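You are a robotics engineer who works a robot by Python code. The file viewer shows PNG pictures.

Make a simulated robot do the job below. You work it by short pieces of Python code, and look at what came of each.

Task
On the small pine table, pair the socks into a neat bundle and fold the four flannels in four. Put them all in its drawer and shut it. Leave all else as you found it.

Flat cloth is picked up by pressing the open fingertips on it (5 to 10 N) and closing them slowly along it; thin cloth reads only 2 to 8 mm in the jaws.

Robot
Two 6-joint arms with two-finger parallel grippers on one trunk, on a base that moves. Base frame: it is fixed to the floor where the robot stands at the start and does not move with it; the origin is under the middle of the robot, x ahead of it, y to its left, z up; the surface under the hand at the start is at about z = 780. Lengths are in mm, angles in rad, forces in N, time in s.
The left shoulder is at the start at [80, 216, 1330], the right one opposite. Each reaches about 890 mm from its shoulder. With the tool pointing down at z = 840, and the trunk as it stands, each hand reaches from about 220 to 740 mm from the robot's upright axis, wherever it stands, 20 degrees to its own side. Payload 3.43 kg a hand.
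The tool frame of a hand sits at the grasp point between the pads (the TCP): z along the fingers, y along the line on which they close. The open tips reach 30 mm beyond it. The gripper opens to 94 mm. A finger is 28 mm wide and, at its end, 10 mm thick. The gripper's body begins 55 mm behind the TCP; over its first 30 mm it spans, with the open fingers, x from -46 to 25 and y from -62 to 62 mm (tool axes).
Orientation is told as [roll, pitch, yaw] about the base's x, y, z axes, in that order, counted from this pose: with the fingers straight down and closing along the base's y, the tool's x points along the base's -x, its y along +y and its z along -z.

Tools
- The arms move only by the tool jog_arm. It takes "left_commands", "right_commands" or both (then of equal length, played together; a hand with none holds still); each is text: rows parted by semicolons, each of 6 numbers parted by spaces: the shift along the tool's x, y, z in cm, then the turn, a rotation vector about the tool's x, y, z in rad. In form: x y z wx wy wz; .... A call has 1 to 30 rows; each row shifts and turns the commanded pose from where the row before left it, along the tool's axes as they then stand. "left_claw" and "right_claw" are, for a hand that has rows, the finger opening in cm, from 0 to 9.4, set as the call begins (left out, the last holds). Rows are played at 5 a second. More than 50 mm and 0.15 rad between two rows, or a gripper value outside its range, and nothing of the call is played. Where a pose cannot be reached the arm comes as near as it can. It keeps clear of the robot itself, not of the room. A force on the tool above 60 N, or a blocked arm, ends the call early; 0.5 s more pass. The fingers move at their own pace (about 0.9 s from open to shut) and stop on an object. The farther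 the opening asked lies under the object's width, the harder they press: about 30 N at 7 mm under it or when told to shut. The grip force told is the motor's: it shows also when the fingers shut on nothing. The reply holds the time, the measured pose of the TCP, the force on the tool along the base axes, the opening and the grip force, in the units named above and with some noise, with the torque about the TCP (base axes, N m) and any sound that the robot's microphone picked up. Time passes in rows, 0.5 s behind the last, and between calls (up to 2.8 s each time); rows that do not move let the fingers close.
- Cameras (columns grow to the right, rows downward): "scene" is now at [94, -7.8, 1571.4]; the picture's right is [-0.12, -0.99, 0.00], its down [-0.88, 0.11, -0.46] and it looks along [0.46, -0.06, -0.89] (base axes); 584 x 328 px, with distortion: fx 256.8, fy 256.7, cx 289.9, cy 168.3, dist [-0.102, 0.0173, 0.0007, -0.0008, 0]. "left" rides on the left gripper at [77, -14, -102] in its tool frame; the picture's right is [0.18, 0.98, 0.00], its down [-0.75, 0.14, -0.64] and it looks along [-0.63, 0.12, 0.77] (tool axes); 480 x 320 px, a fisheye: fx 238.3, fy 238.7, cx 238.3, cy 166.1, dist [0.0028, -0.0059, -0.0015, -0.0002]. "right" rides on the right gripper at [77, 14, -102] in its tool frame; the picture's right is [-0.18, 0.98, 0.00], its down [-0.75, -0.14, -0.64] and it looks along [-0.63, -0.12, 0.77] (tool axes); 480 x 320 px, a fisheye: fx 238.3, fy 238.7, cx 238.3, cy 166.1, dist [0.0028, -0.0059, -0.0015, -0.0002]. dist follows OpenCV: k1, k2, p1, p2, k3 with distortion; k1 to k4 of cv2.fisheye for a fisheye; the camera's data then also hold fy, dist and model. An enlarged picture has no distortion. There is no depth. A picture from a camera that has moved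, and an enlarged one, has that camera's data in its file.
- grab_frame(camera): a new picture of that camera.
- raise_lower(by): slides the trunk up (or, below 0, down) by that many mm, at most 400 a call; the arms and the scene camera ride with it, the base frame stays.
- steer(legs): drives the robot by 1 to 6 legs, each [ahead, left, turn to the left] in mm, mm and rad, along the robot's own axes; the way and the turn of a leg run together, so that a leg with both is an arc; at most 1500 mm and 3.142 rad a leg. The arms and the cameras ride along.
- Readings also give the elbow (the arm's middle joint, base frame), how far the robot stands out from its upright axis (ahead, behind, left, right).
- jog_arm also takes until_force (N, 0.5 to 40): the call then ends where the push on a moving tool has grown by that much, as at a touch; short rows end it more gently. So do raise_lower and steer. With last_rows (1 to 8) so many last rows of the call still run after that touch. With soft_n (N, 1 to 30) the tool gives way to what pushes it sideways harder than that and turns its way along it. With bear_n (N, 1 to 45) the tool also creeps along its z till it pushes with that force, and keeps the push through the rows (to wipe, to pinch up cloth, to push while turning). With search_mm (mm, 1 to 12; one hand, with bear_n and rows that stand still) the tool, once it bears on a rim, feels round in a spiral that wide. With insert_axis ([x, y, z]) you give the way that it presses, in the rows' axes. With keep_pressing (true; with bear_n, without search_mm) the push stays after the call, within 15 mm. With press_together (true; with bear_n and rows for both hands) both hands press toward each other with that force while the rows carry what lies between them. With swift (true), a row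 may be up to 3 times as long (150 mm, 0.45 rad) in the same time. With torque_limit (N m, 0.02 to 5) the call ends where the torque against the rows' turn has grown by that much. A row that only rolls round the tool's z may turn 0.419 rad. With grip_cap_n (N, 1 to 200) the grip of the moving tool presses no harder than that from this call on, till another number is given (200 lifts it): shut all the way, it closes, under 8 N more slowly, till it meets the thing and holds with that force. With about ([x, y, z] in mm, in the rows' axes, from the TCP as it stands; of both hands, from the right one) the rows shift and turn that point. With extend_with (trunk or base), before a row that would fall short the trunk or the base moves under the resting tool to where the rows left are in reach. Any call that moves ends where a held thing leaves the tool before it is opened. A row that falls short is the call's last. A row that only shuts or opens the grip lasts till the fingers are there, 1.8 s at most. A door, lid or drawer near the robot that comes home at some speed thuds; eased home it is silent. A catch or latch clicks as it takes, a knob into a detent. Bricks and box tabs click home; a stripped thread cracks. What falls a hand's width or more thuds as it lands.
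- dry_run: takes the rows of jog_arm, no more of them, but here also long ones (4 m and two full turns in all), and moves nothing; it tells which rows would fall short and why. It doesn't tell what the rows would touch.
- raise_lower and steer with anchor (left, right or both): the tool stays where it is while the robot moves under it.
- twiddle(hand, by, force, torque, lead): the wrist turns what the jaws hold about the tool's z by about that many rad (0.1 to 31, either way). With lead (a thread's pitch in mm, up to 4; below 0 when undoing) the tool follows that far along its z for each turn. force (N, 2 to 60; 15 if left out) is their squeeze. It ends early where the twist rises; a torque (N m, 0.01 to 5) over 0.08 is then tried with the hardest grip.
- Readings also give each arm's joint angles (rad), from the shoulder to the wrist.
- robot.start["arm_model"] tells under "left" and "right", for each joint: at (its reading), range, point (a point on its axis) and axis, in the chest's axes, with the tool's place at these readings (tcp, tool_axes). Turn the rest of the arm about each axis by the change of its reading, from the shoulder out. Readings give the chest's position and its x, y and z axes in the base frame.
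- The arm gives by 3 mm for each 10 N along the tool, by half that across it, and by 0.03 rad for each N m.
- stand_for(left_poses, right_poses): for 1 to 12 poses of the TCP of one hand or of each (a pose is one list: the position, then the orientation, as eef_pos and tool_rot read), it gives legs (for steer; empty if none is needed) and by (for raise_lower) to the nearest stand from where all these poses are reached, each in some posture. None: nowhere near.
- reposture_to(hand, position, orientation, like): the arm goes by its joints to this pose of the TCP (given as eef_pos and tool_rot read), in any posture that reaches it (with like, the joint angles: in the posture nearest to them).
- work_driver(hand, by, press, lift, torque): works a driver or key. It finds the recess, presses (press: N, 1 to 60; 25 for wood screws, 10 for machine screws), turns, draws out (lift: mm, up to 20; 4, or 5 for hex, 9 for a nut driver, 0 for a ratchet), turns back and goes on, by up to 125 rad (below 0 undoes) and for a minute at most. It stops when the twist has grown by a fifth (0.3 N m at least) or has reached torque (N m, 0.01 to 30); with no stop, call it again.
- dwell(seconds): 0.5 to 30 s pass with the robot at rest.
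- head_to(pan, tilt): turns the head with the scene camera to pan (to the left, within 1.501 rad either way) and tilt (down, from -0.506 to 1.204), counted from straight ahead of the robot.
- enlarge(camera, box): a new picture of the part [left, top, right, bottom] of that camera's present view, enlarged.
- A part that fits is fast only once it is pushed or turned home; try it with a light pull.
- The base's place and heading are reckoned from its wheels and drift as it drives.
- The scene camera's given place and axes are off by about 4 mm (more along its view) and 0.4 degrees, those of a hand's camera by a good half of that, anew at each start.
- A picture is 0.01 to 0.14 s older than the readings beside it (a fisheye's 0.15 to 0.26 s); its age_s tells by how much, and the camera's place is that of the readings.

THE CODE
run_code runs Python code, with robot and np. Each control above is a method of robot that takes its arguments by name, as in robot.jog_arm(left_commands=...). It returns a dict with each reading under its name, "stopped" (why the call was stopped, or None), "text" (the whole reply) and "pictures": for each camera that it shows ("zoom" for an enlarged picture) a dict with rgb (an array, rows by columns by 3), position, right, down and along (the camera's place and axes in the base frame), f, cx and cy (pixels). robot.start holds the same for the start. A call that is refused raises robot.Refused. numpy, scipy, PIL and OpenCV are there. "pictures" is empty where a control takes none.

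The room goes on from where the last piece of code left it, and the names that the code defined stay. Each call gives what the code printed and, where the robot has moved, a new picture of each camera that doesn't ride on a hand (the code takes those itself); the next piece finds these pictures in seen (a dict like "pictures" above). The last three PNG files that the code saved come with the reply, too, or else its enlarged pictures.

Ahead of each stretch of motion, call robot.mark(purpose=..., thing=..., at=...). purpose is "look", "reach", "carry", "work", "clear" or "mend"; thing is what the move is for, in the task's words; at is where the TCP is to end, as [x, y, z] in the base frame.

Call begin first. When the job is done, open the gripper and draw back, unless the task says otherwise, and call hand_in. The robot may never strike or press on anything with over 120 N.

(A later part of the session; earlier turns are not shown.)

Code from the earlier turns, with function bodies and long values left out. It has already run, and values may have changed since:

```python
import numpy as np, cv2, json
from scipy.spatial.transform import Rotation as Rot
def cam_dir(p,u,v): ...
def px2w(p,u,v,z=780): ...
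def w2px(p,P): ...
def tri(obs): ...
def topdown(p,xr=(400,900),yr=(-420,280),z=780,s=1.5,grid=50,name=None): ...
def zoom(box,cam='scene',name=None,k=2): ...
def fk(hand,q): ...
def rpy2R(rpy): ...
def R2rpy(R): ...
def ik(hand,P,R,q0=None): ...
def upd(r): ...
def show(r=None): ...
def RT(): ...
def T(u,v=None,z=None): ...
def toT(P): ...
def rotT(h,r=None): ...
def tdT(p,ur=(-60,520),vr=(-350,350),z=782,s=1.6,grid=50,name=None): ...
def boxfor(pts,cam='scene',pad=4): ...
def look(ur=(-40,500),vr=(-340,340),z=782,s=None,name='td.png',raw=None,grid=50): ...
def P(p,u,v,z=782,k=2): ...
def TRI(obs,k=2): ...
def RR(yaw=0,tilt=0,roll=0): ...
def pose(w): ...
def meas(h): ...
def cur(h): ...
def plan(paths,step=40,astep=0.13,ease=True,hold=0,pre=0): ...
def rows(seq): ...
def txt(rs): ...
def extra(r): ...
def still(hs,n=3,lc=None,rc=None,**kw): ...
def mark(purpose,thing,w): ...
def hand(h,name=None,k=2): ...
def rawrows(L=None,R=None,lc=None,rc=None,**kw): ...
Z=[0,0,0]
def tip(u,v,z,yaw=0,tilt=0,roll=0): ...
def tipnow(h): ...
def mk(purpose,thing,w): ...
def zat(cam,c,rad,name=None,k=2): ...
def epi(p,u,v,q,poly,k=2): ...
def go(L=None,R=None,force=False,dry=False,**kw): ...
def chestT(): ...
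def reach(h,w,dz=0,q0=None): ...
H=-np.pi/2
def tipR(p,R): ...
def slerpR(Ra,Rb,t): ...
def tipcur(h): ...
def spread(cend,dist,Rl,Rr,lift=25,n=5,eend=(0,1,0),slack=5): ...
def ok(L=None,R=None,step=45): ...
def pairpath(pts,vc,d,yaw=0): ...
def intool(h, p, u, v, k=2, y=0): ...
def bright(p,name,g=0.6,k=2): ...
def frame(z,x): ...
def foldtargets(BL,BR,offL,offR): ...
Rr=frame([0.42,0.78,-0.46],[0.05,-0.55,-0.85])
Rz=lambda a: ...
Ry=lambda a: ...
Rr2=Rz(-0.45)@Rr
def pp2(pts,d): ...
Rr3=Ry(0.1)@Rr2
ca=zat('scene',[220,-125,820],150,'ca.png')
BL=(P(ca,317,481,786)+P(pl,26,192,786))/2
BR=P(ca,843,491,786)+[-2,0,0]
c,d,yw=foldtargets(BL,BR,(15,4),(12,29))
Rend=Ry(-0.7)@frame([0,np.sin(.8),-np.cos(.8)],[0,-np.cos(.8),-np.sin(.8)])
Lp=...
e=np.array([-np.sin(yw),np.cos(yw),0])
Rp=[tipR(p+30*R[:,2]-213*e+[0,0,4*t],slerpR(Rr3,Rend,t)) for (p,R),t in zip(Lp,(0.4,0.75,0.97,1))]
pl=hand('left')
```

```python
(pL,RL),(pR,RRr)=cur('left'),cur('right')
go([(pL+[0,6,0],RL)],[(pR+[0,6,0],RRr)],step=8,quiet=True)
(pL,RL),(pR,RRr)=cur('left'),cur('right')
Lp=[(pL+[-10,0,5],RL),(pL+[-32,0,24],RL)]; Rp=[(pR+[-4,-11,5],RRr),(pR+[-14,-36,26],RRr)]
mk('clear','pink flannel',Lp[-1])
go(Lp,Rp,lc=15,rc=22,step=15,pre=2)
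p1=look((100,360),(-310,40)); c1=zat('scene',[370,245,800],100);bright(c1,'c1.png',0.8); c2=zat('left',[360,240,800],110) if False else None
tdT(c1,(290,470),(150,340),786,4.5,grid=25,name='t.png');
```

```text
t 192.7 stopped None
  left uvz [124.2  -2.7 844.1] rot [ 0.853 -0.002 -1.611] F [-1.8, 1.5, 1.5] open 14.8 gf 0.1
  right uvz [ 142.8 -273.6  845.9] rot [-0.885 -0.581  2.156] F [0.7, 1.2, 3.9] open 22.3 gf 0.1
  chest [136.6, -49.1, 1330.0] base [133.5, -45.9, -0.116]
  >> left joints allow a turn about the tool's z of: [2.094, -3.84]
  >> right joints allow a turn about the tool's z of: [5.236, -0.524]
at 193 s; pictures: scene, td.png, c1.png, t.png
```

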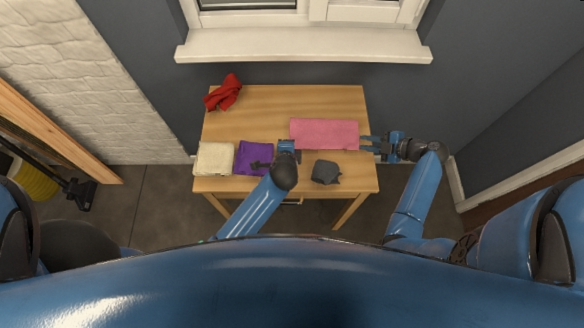

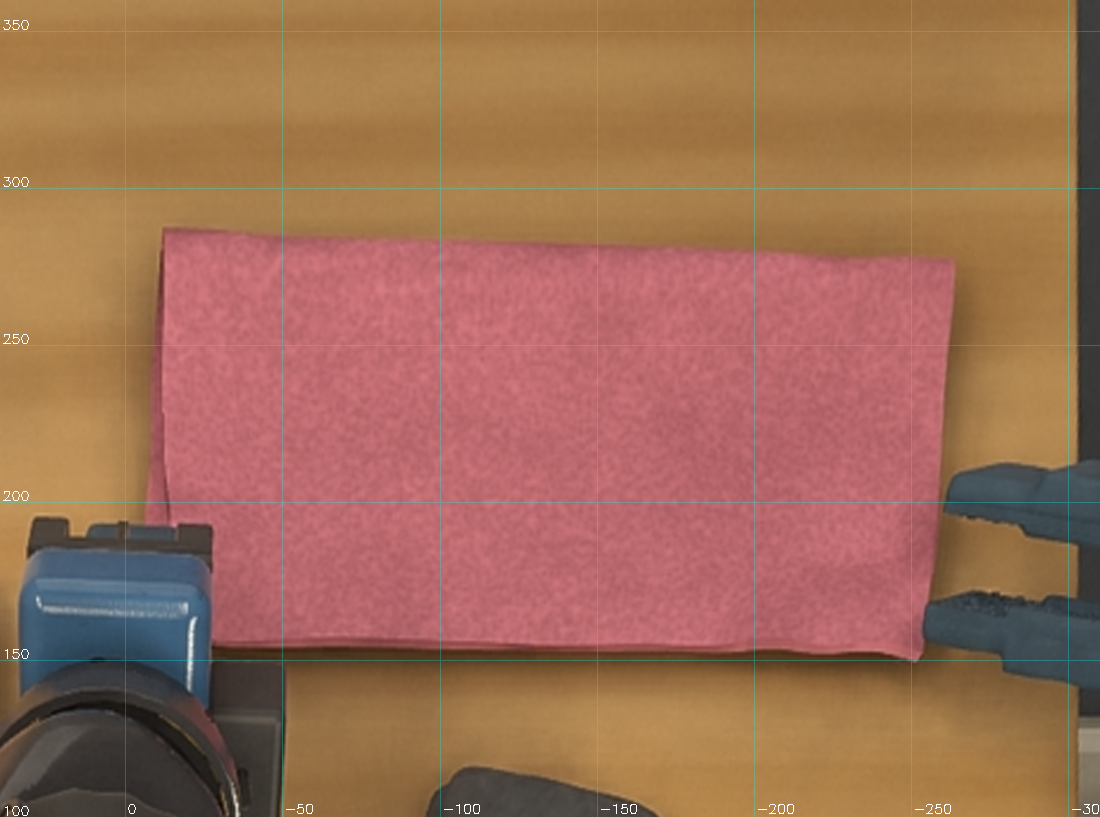

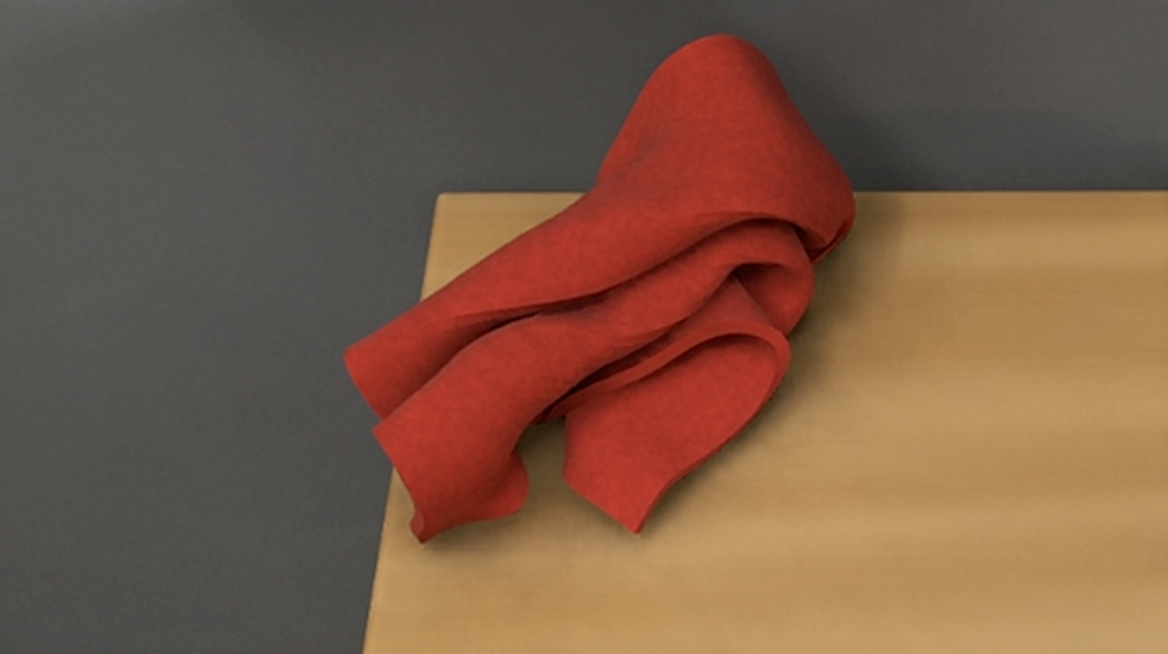

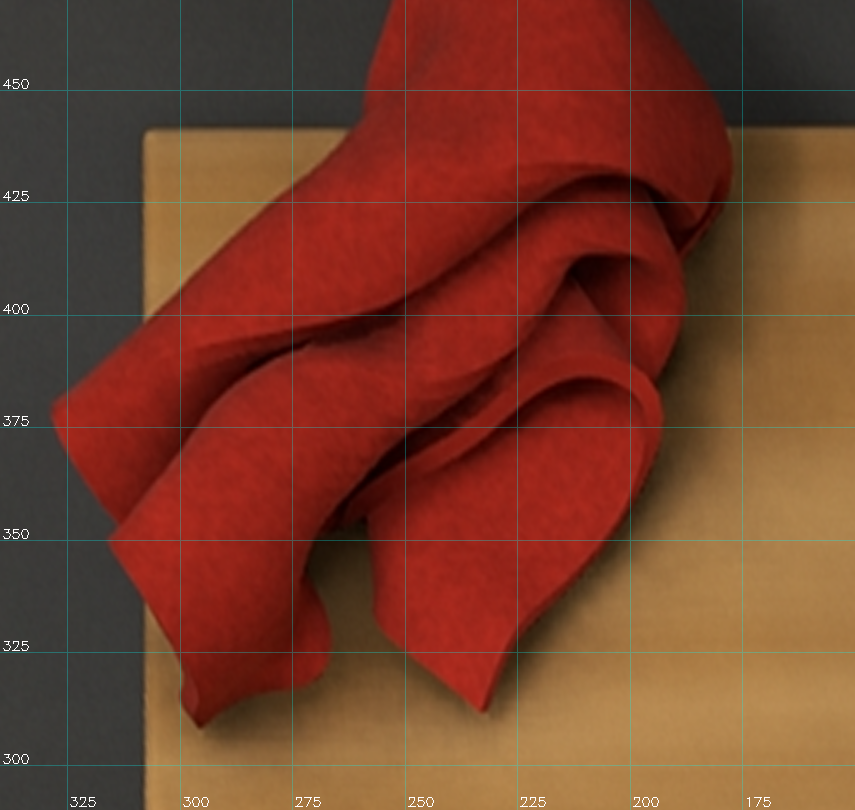

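```python
Rt=RR(-0.04,0,-0.15); R1=cur('right')[1]
Rp=[tipR([170,-215,865],slerpR(R1,Rt,0.25)),tipR([205,-100,860],slerpR(R1,Rt,0.7)),tipR([216,-30,825],slerpR(R1,Rt,0.97)),tipR([217,-23,808],Rt)]
Lp=[tip(170,60,865,-1.7,0,0.65),tip(245,185,860,-2.0,0,0.3),tip(295,232,835,-2.2,0,0.15),tip(305,235,828,-2.24,0,0.13)]
mk('reach','pink flannel',tipR([217,-23,786],Rt))
go(Lp,Rp,lc=34,rc=37,step=42,astep=0.145)
pr=hand('right');tdT(pr,(130,330),(-290,40),788,3,grid=25,name='t.png');pl=zat('left',[330,235,790],70);bright(pl,'cc.png',0.7)
```

```text
t 196.5 stopped None
  left uvz [302.1 236.4 857.7] rot [ 0.131  0.    -2.239] F [-3.3, 1.5, 1.0] open 33.8 gf 0.0
  right uvz [216.2 -18.6 839.2] rot [-0.15   0.    -0.042] F [0.1, -0.5, -0.2] open 37.4 gf 0.0
  chest [136.1, -49.1, 1330.0] base [133.5, -45.9, -0.116]
  >> left joints allow a turn about the tool's z of: [0.698, -5.236]
  >> right joints allow a turn about the tool's z of: [2.443, -3.491]
at 196 s; pictures: scene, right.png, t.png, cc.png
```

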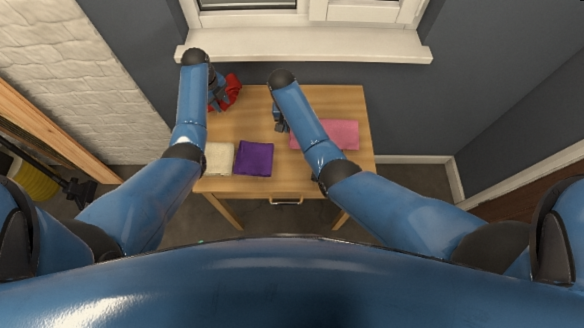

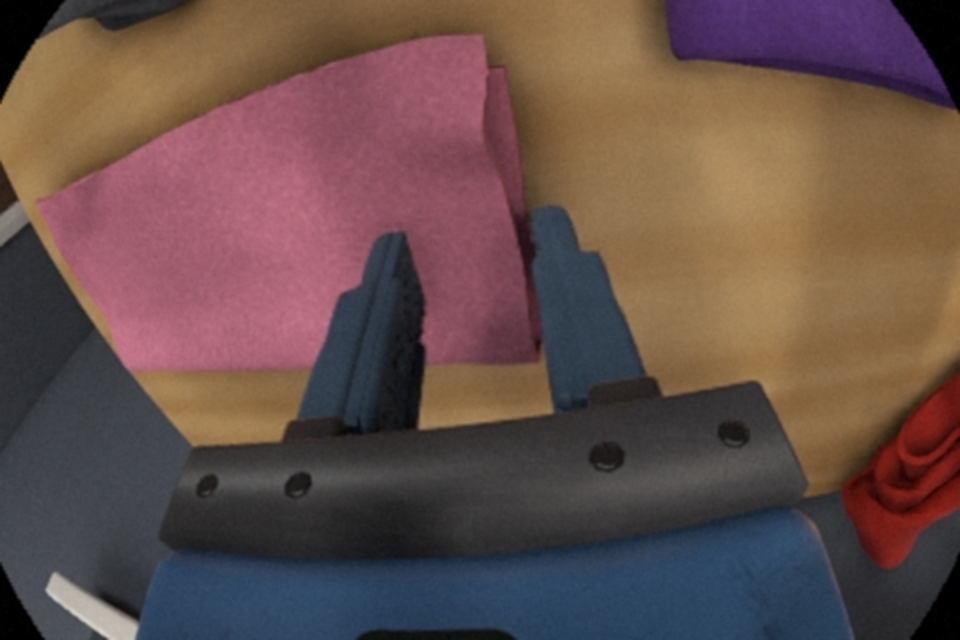

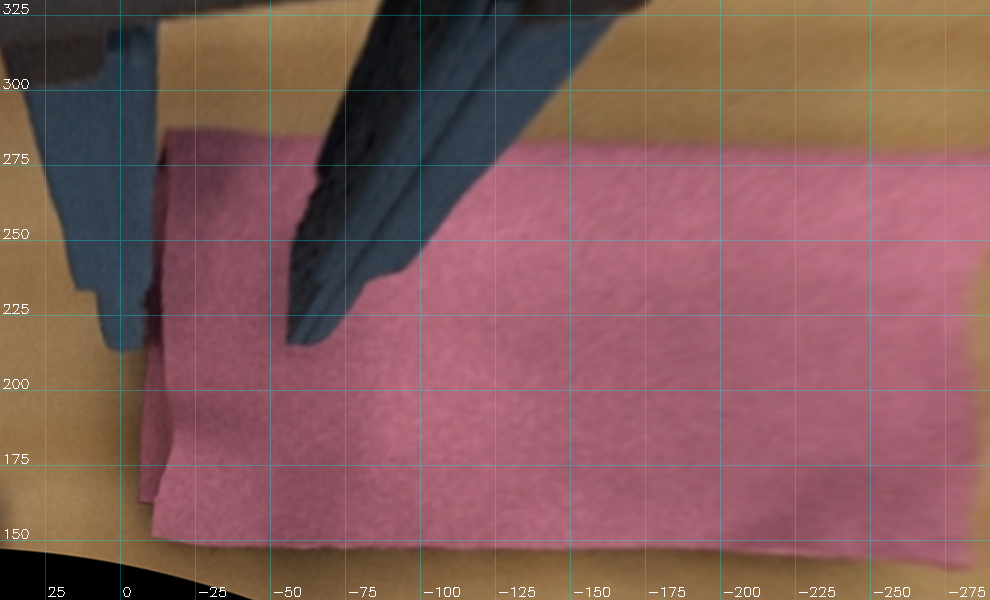

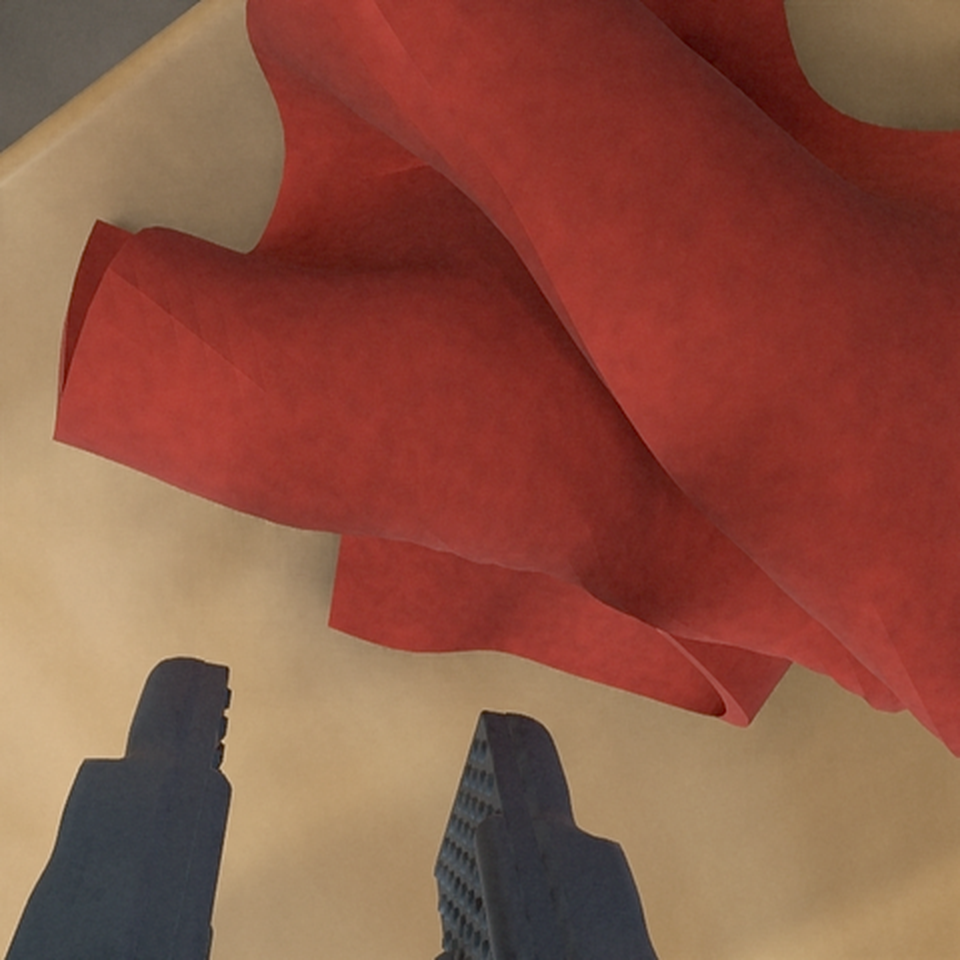

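```python
go(R=[tipR([216,-25,797],Rt),tipR([216,-25,787.5],Rt)],step=11,quiet=True)
still(['right'],n=5,bear_n=7);print(tipnow('right'))
r=rawrows(R=[[0,-3,0],[0,-4,0],[0,-3,0],Z,Z,Z],rc=0,bear_n=7);print(tipnow('right'))
pr=zat('right',[200,-35,790],80,'cc.png')
```

```text
t 198.7 stopped None
  left uvz [301.5 236.4 857.9] rot [ 0.133  0.    -2.237] F [-1.9, 1.7, 1.0] open 33.8 gf 0.0
  right uvz [216.4 -21.3 815.4] rot [-0.148 -0.002 -0.04 ] F [-0.5, -2.7, 7.7] open 37.1 gf 0.1
  chest [135.4, -49.0, 1330.0] base [133.5, -45.9, -0.116]
  >> right joints allow a turn about the tool's z of: [2.443, -3.491]
[216.2 -25.7 785.7]
t 200.4 stopped None
  left uvz [302.  236.5 857.6] rot [ 0.133  0.    -2.237] F [-1.4, 1.8, 1.1] open 33.8 gf 0.0
  right uvz [215.9 -31.4 815.1] rot [-0.155 -0.007 -0.042] F [-0.6, -0.5, 8.2] open 11.2 gf 30.1
  chest [136.1, -48.9, 1330.0] base [133.6, -46.0, -0.116]
  >> right joints allow a turn about the tool's z of: [2.443, -3.316]
[216.  -36.  785.5]
at 200 s; pictures: scene, cc.png
```

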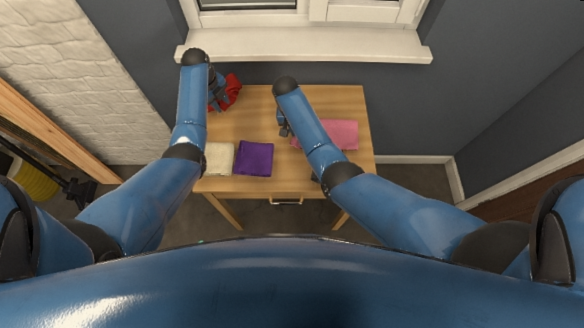

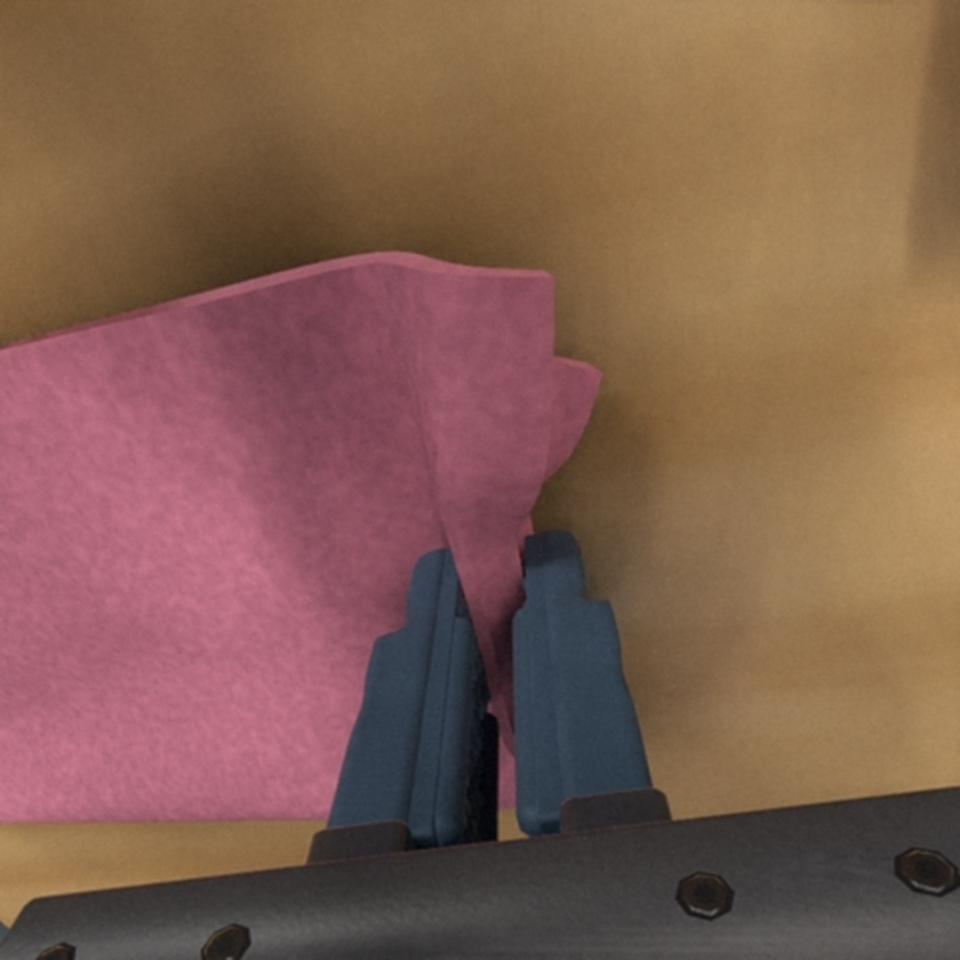

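```python
Rp=[tip(215,-48,820,-0.04,0.0,-0.08),tip(214,-86,858,-0.04,0.03,0.15),tip(212,-134,870,-0.04,0.05,0.42),tip(210,-180,855,-0.04,0.03,0.68)]
mk('work','pink flannel',tip(209,-226,806,-0.04,0,0.9))
go(R=Rp,step=24)
pr=hand('right');p1=look((100,360),(-320,0))
```

```text
t 202.7 stopped None
  left uvz [302.5 236.5 857.3] rot [ 0.133  0.    -2.237] F [-2.0, 0.9, 3.0] open 33.8 gf 0.1
  right uvz [ 208.3 -199.4  874.9] rot [ 0.682 -0.033 -0.042] F [-2.3, 0.9, 2.6] open 11.9 gf 30.3
  chest [136.9, -49.1, 1330.0] base [133.5, -45.9, -0.116]
  >> right joints allow a turn about the tool's z of: [2.967, -2.967]
at 203 s; pictures: scene, right.png, td.png
```

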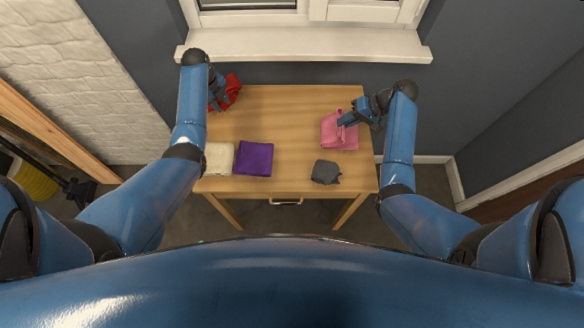

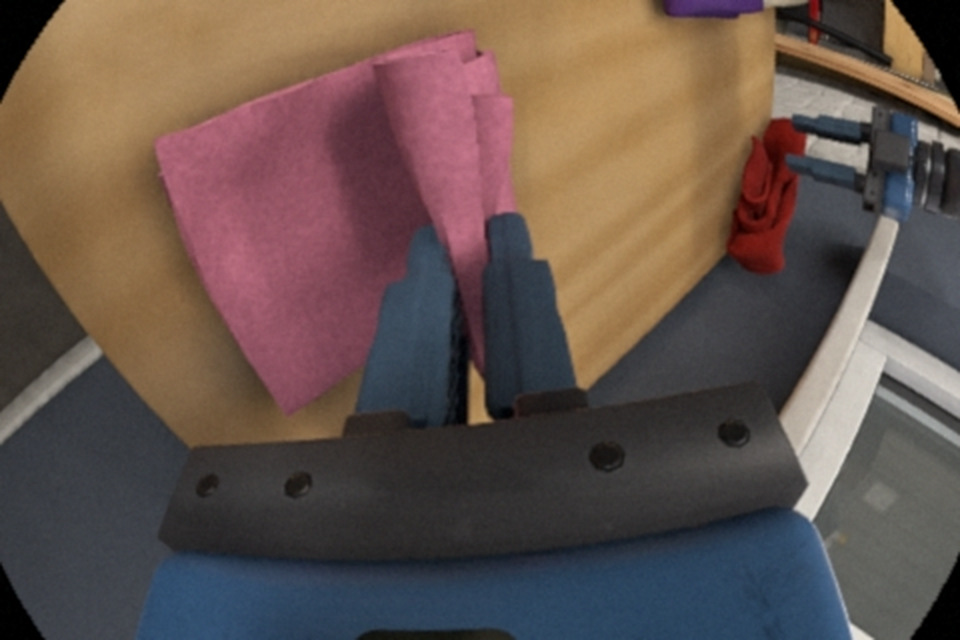

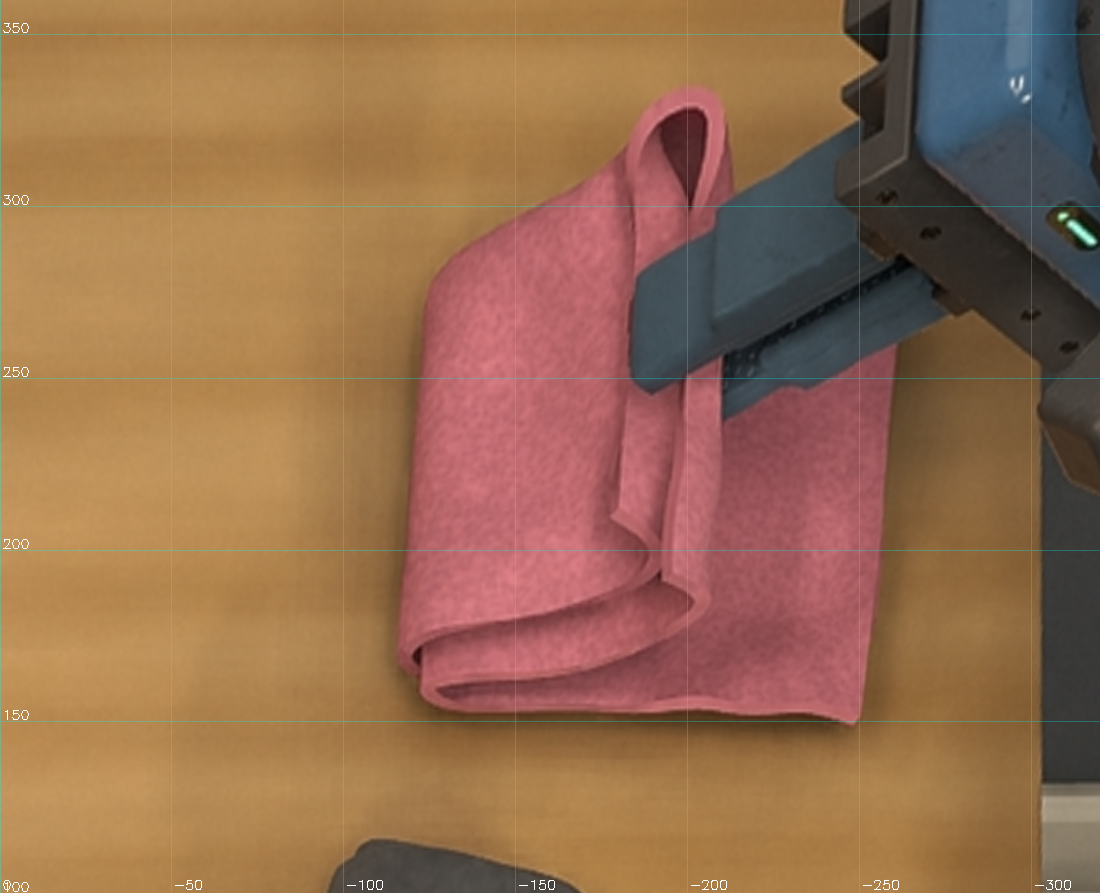

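```python
go(R=[tip(208,-208,832,-0.05,0.02,0.82),tip(207,-225,807,-0.06,0,0.92)],step=20,quiet=True)
Rp=[tip(206,-235,812,-0.06,0,0.92),tip(205,-260,828,-0.06,0,0.9),tip(204,-275,862,-0.06,0.05,0.75)]
mk('clear','pink flannel',Rp[-1])
go(R=Rp,rc=26,step=16,pre=2)
pr=hand('right');p1=look((100,360),(-320,0))
print('red',TRI([(c1,638,533),(pl,329,626)]),P(pl,329,626,786),P(pl,340,540,786),P(pl,500,651,788),P(pl,620,685,790))
```

```text
t 206.5 stopped None
  left uvz [302.3 236.7 857.3] rot [ 0.133  0.    -2.237] F [-2.2, -0.4, 3.0] open 33.8 gf 0.1
  right uvz [ 201.1 -295.5  880.8] rot [ 0.752 -0.054 -0.063] F [-2.4, -0.3, 2.8] open 25.9 gf 0.0
  chest [136.7, -48.8, 1330.0] base [133.5, -45.9, -0.116]
  >> right joints allow a turn about the tool's z of: [3.142, -2.793]
red (array([309.8, 233.5, 785.8]), [2.4, 2.4]) [308.3 235.6 786. ] [317. 248. 786.] [333.2 216.2 788. ] [350.5 198.9 790. ]
at 207 s; pictures: scene, right.png, td.png
```

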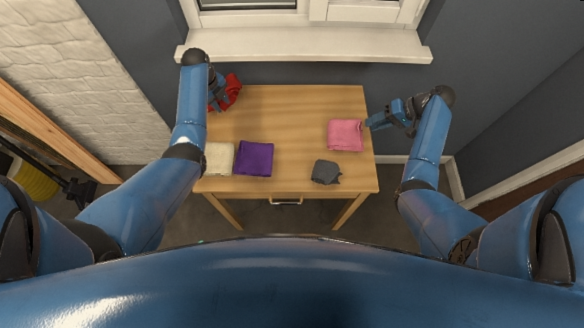

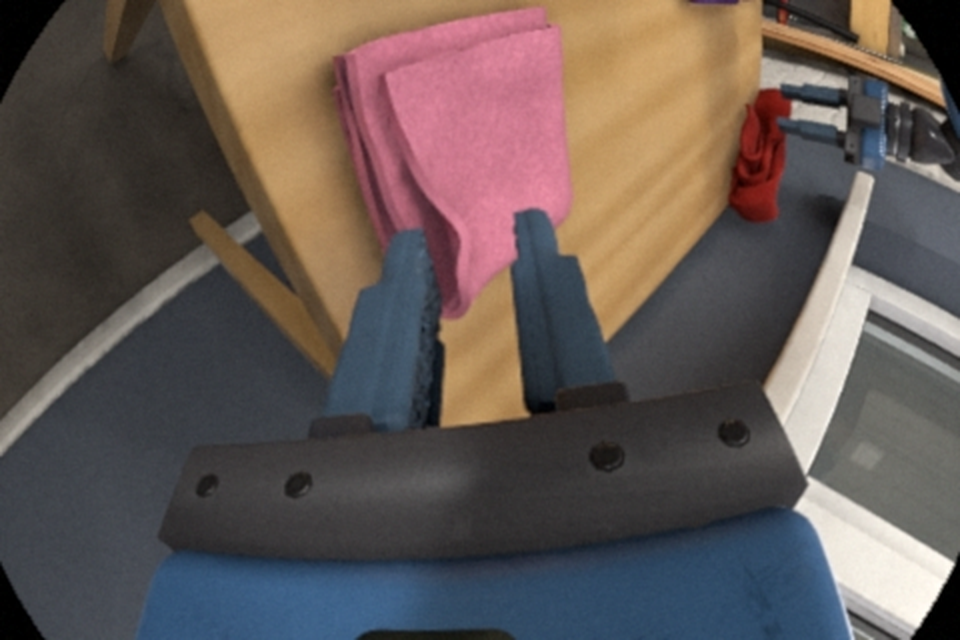

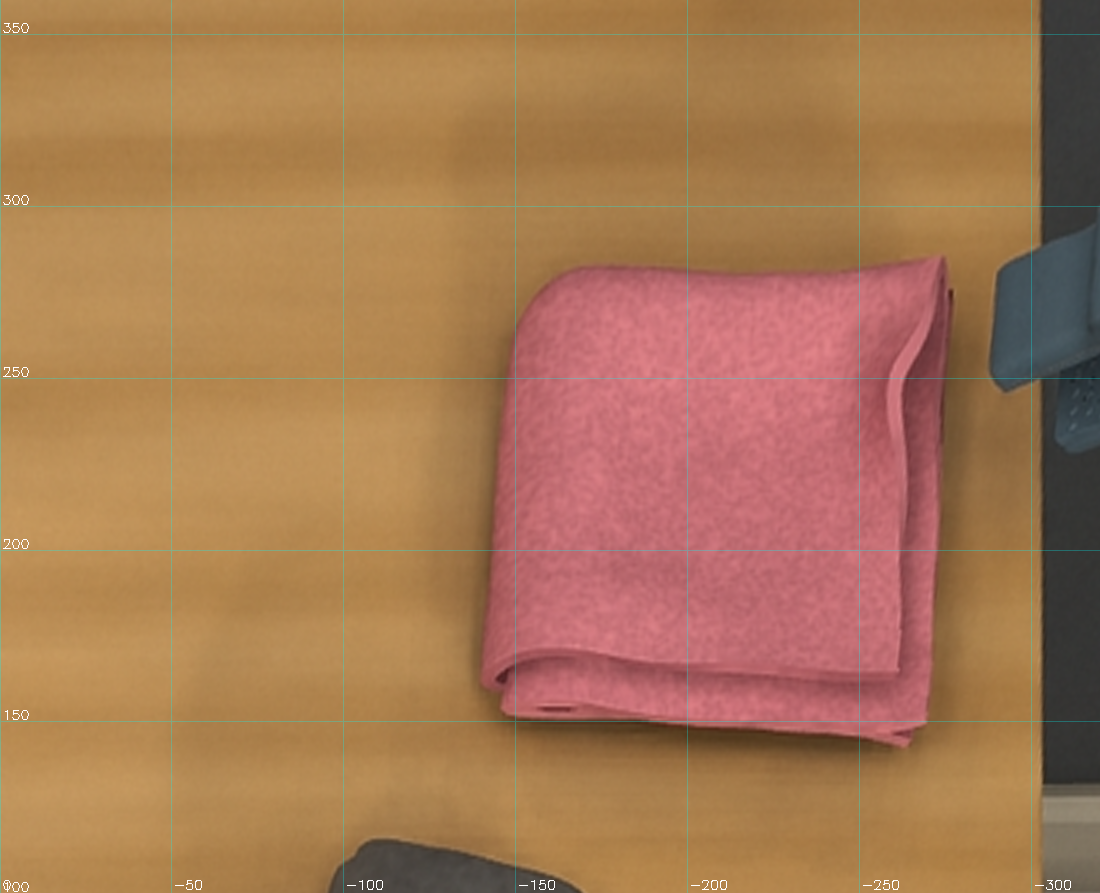

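```python
Lp=[tip(321,238,805,-2.22,0,0.11),tip(324,237,793,-2.21,0,0.1)]
print(ok(Lp+[tip(330,232,781,-2.21,0,0.1)]))
mk('reach','red flannel',tip(324,237,783,-2.21,0,0.1))
go(Lp,lc=29,step=14)
pl=zat('left',[324,237,790],60);bright(pl,'cc.png',0.7);pr=zat('right',[324,237,800],70);bright(pr,'cr.png',0.7)
```

```text
OK
t 207.7 stopped None
  left uvz [322.5 237.6 822.4] rot [ 0.099  0.    -2.21 ] F [-2.4, 2.3, 1.3] open 28.8 gf 0.0
  right uvz [ 200.7 -295.6  881.2] rot [ 0.754 -0.054 -0.063] F [-0.8, -1.0, 2.7] open 25.9 gf 0.0
  chest [136.5, -49.0, 1330.0] base [133.5, -45.9, -0.116]
  >> left joints allow a turn about the tool's z of: [0.698, -5.236]
at 208 s; pictures: scene, cc.png, cr.png
```

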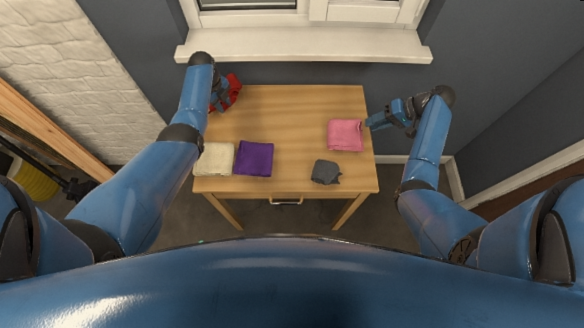

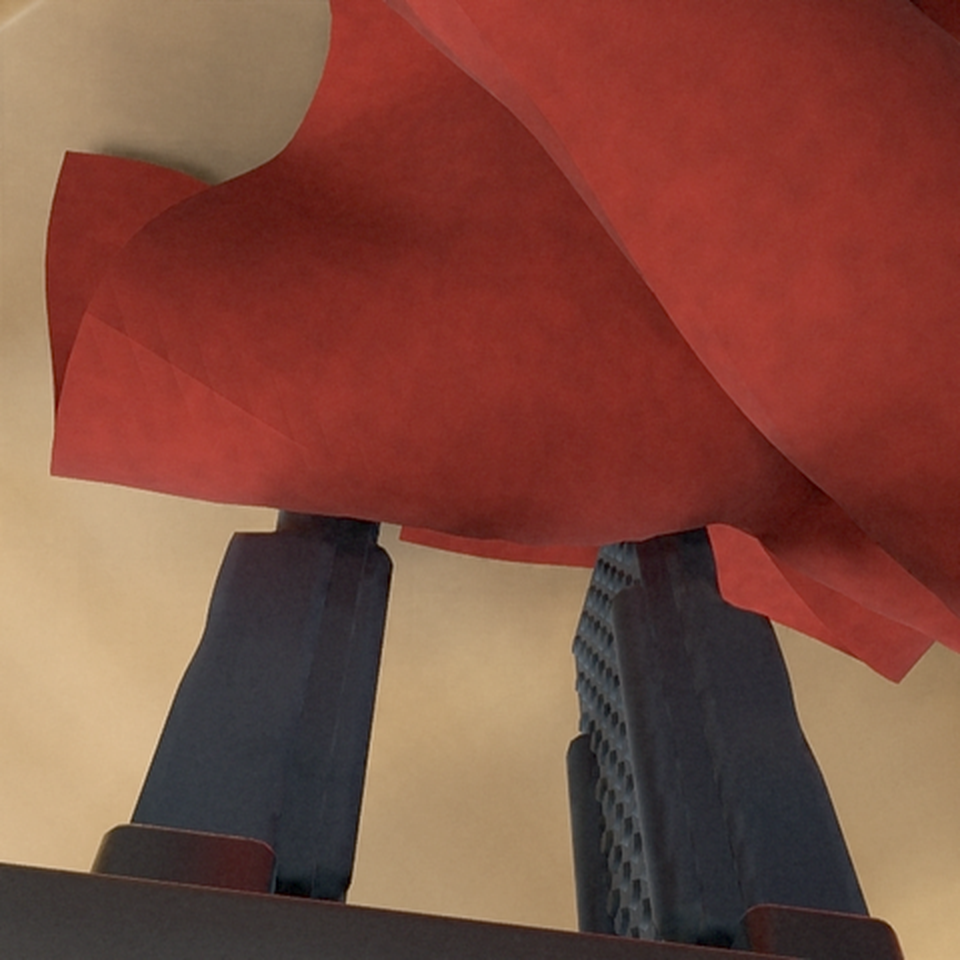

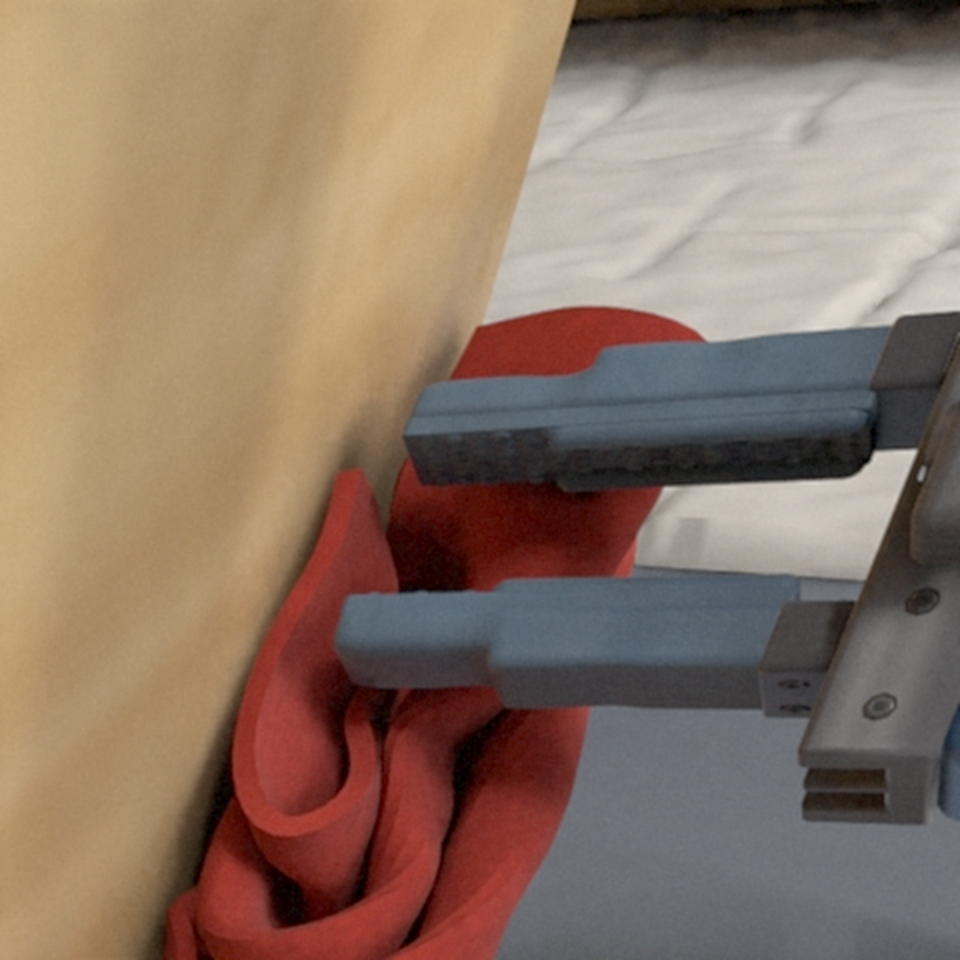

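```python
go([tip(324,237,785,-2.21,0,0.1)],step=10,quiet=True)
still(['left'],n=5,bear_n=7);print(tipnow('left'))
pr=zat('right',[324,237,795],55);bright(pr,'c0.png',0.7)
r=rawrows(L=[[0,2,0],[0,2,0],[0,2,0],Z,Z,Z],lc=0,bear_n=7);print(tipnow('left'))
pr=zat('right',[324,237,795],55);bright(pr,'cr.png',0.7)
```

```text
t 209.8 stopped None
  left uvz [322.5 237.6 813.8] rot [ 1.03e-01  2.00e-03 -2.21e+00] F [-3.5, 1.1, 6.0] open 28.8 gf 0.1
  right uvz [ 200.3 -295.7  881.3] rot [ 0.756 -0.056 -0.063] F [-0.6, -1.0, 2.7] open 25.9 gf 0.2
  chest [135.9, -49.1, 1330.0] base [133.5, -45.9, -0.116]
  >> left joints allow a turn about the tool's z of: [0.698, -5.236]
[325.  235.8 784. ]
t 211.4 stopped None
  left uvz [327.4 234.2 813.6] rot [ 1.05e-01  2.00e-03 -2.21e+00] F [-2.4, -1.1, 7.2] open 3.6 gf 8.6
  right uvz [ 200.2 -295.9  881.2] rot [ 0.756 -0.056 -0.063] F [-0.9, -0.9, 2.7] open 25.9 gf 0.0
  chest [135.8, -49.3, 1330.0] base [133.5, -45.9, -0.116]
  >> left joints allow a turn about the tool's z of: [0.698, -5.236]
[330.  232.4 783.8]
at 211 s; pictures: scene, c0.png, cr.png
```

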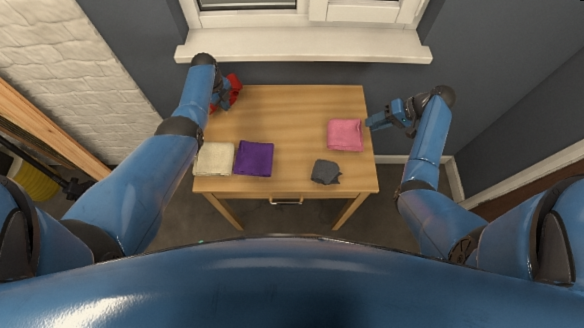

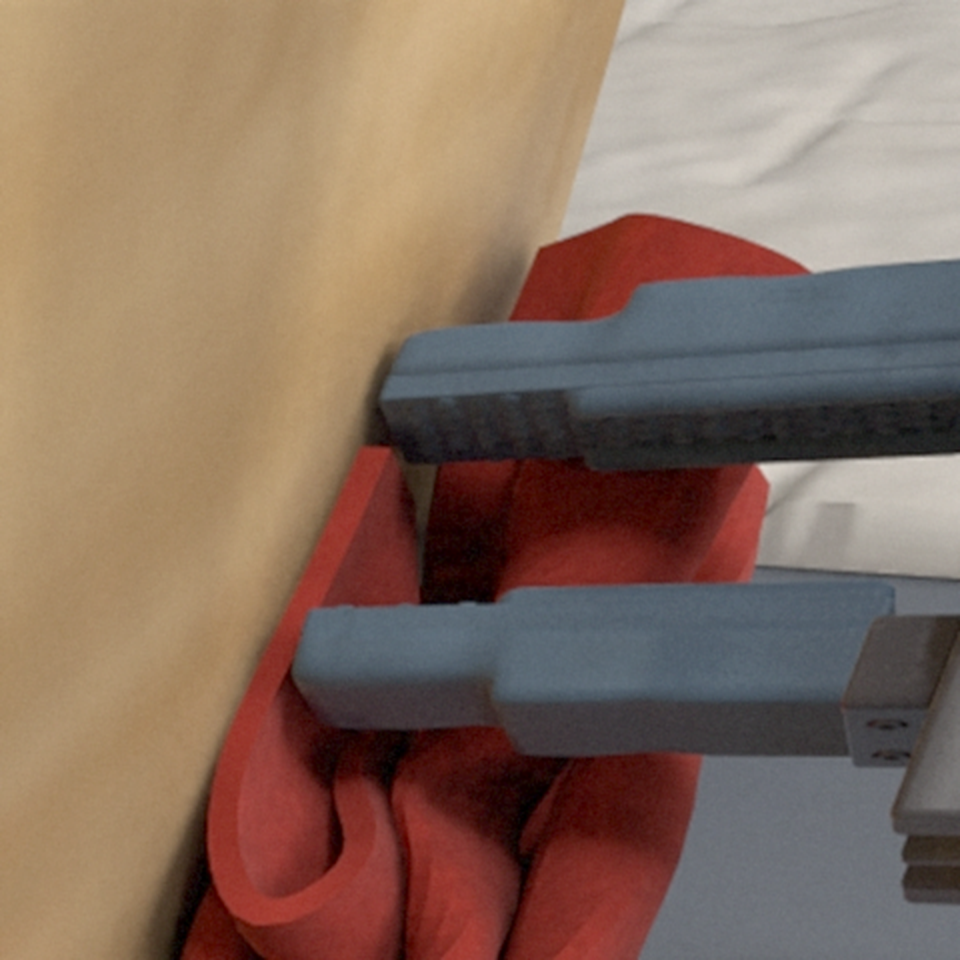

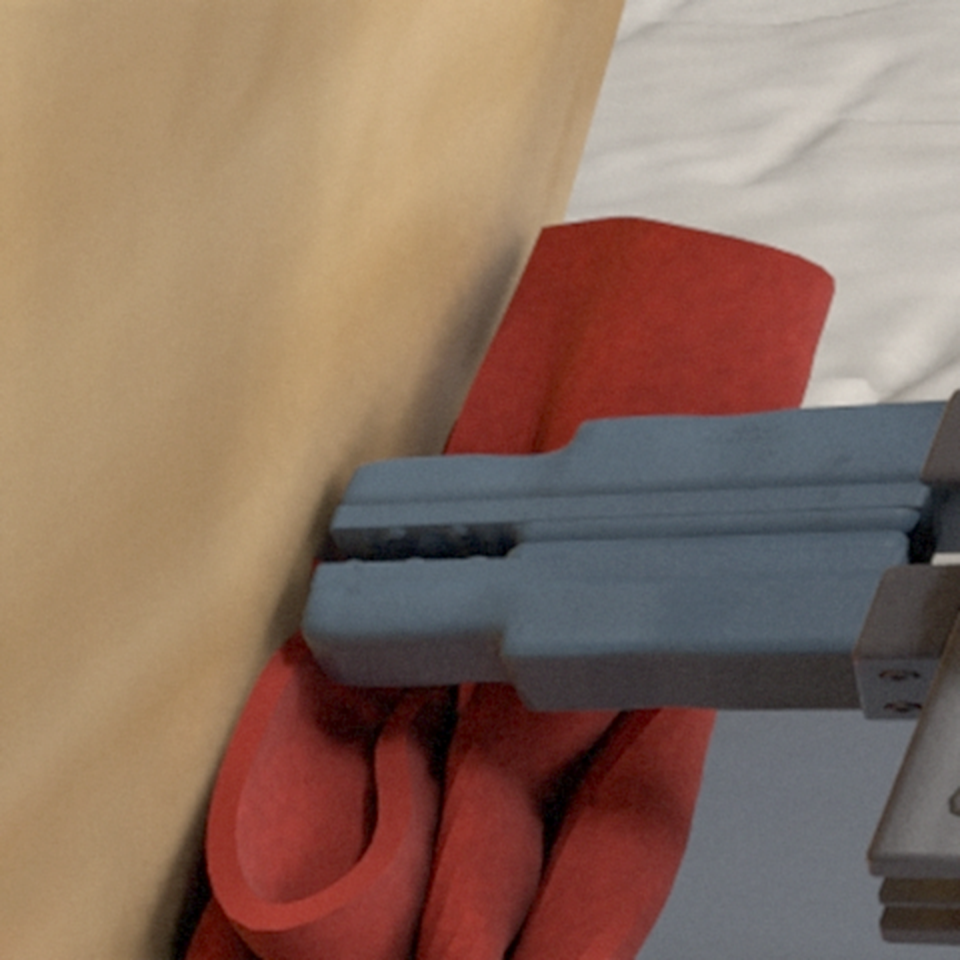

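```python
mk('work','red flannel',tip(230,90,1125,-0.3,1.1,-0.15))
go([tip(322,226,812,-2.15,0,0.1),tip(305,215,850,-1.95,0,0.12)],step=22)
pr=zat('right',[310,220,830],70);bright(pr,'cr.png',0.7);pl=zat('left',[305,215,850],50);bright(pl,'cc.png',0.7)
```

```text
t 212.9 stopped None
  left uvz [300.6 216.2 878.1] rot [ 0.119  0.    -1.949] F [-1.5, 0.7, 1.4] open 3.2 gf 7.6
  right uvz [ 200.8 -295.7  881.1] rot [ 0.756 -0.054 -0.063] F [-1.3, -0.8, 2.2] open 25.9 gf 0.1
  chest [136.6, -49.1, 1330.0] base [133.5, -45.9, -0.116]
  >> left joints allow a turn about the tool's z of: [0.873, -4.887]
at 213 s; pictures: scene, cr.png, cc.png
```

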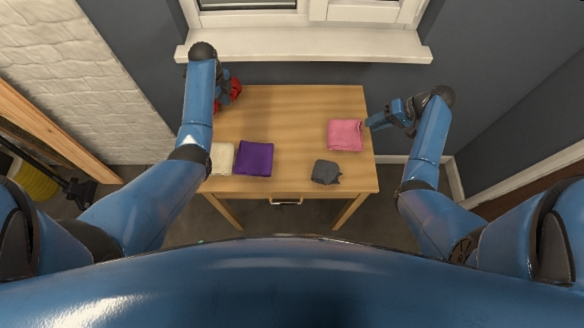

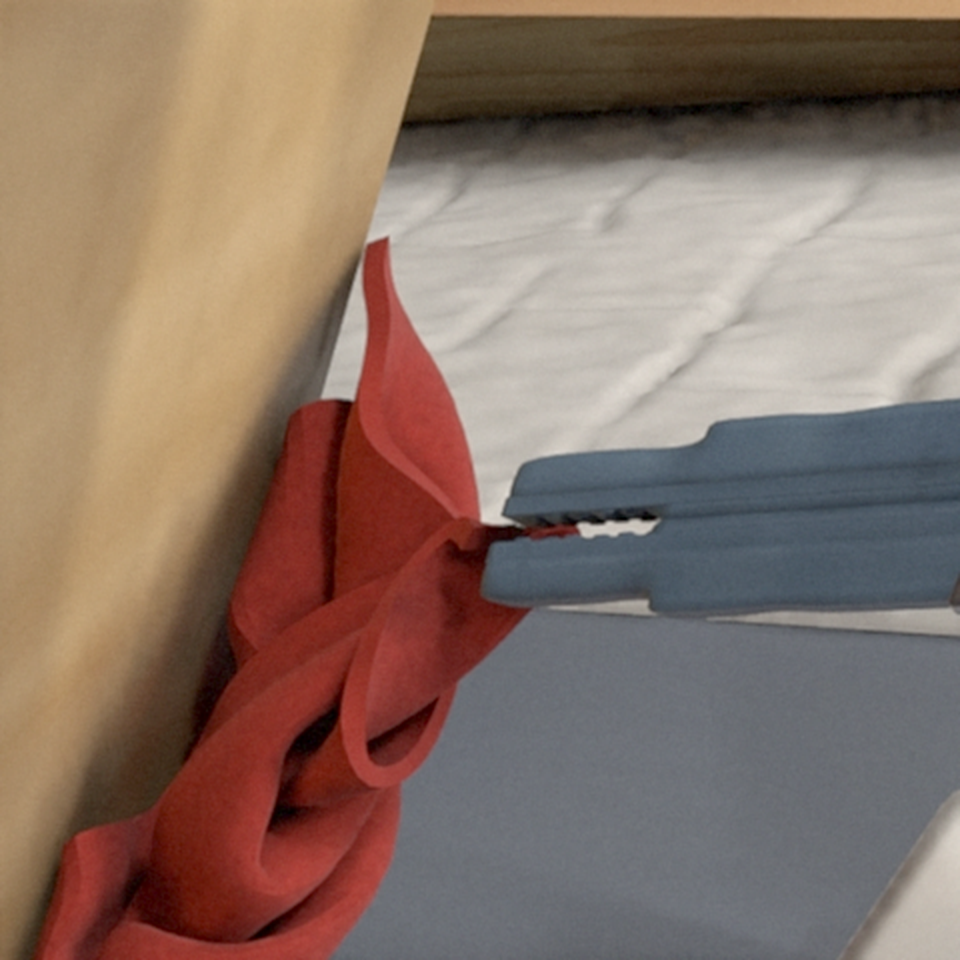

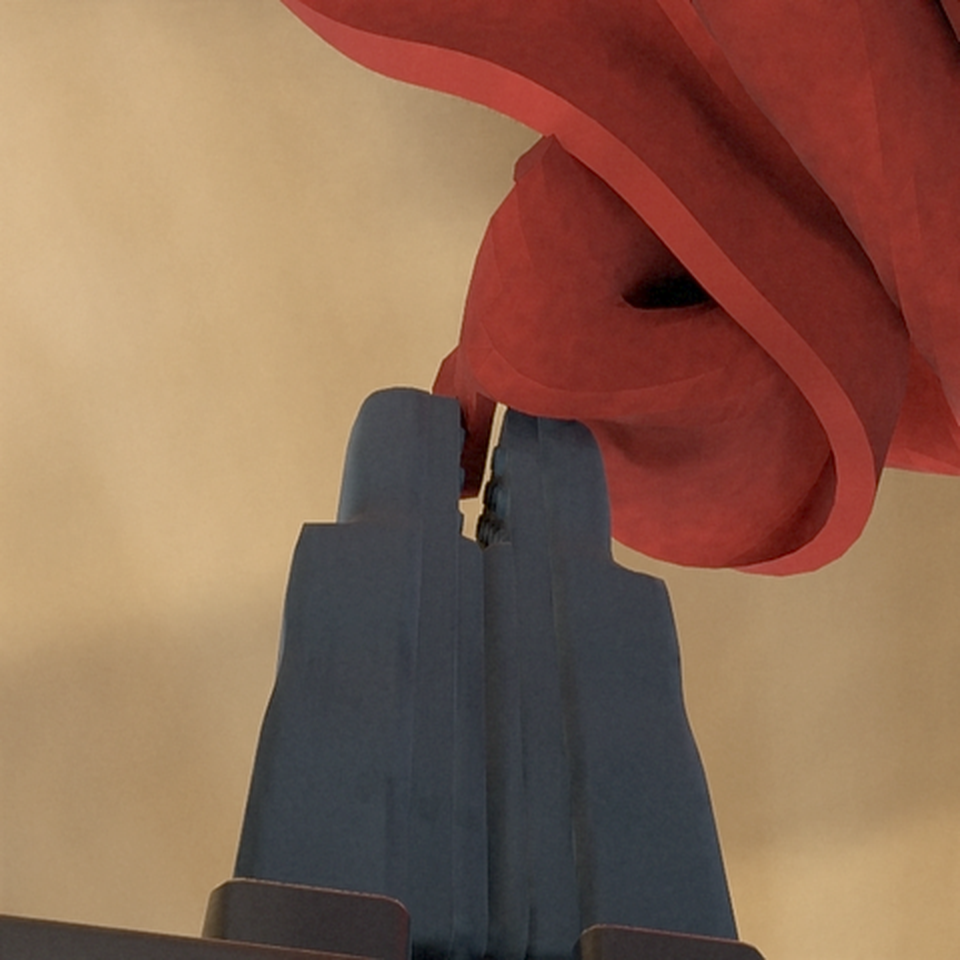

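```python
Lp=[tip(285,185,930,-1.55,0.15,0.15),tip(260,135,1020,-0.95,0.55,0.1),tip(240,95,1090,-0.5,0.95,-0.05),tip(228,75,1130,-0.3,1.1,-0.15)]
Rp=[tip(185,-240,885,0.05,0.25,0.6),tip(150,-170,905,0.25,0.6,0.35),tip(120,-110,918,0.45,1.0,0.1),tip(105,-85,922,0.6,1.15,0)]
go(Lp,Rp,lc=0,rc=28,step=32,astep=0.12)
pr=hand('right');ca=zat('scene',[230,60,930],150,'ca.png');pl=hand('left')
```

```text
t 217.1 stopped None
  left uvz [ 203.7   87.  1141.7] rot [-0.15  -1.098 -0.302] F [-0.8, 0.9, -0.9] open 3.2 gf 7.3
  right uvz [  81.9 -100.5  931.5] rot [-0.002 -1.15   0.599] F [-1.7, -0.9, 2.5] open 29.2 gf 0.1
  chest [136.8, -49.0, 1330.0] base [133.5, -45.9, -0.116]
  >> left joints allow a turn about the tool's z of: [2.793, -2.967]
  >> right joints allow a turn about the tool's z of: [3.665, -2.269]
at 220 s; pictures: scene, right.png, ca.png, left.png
```

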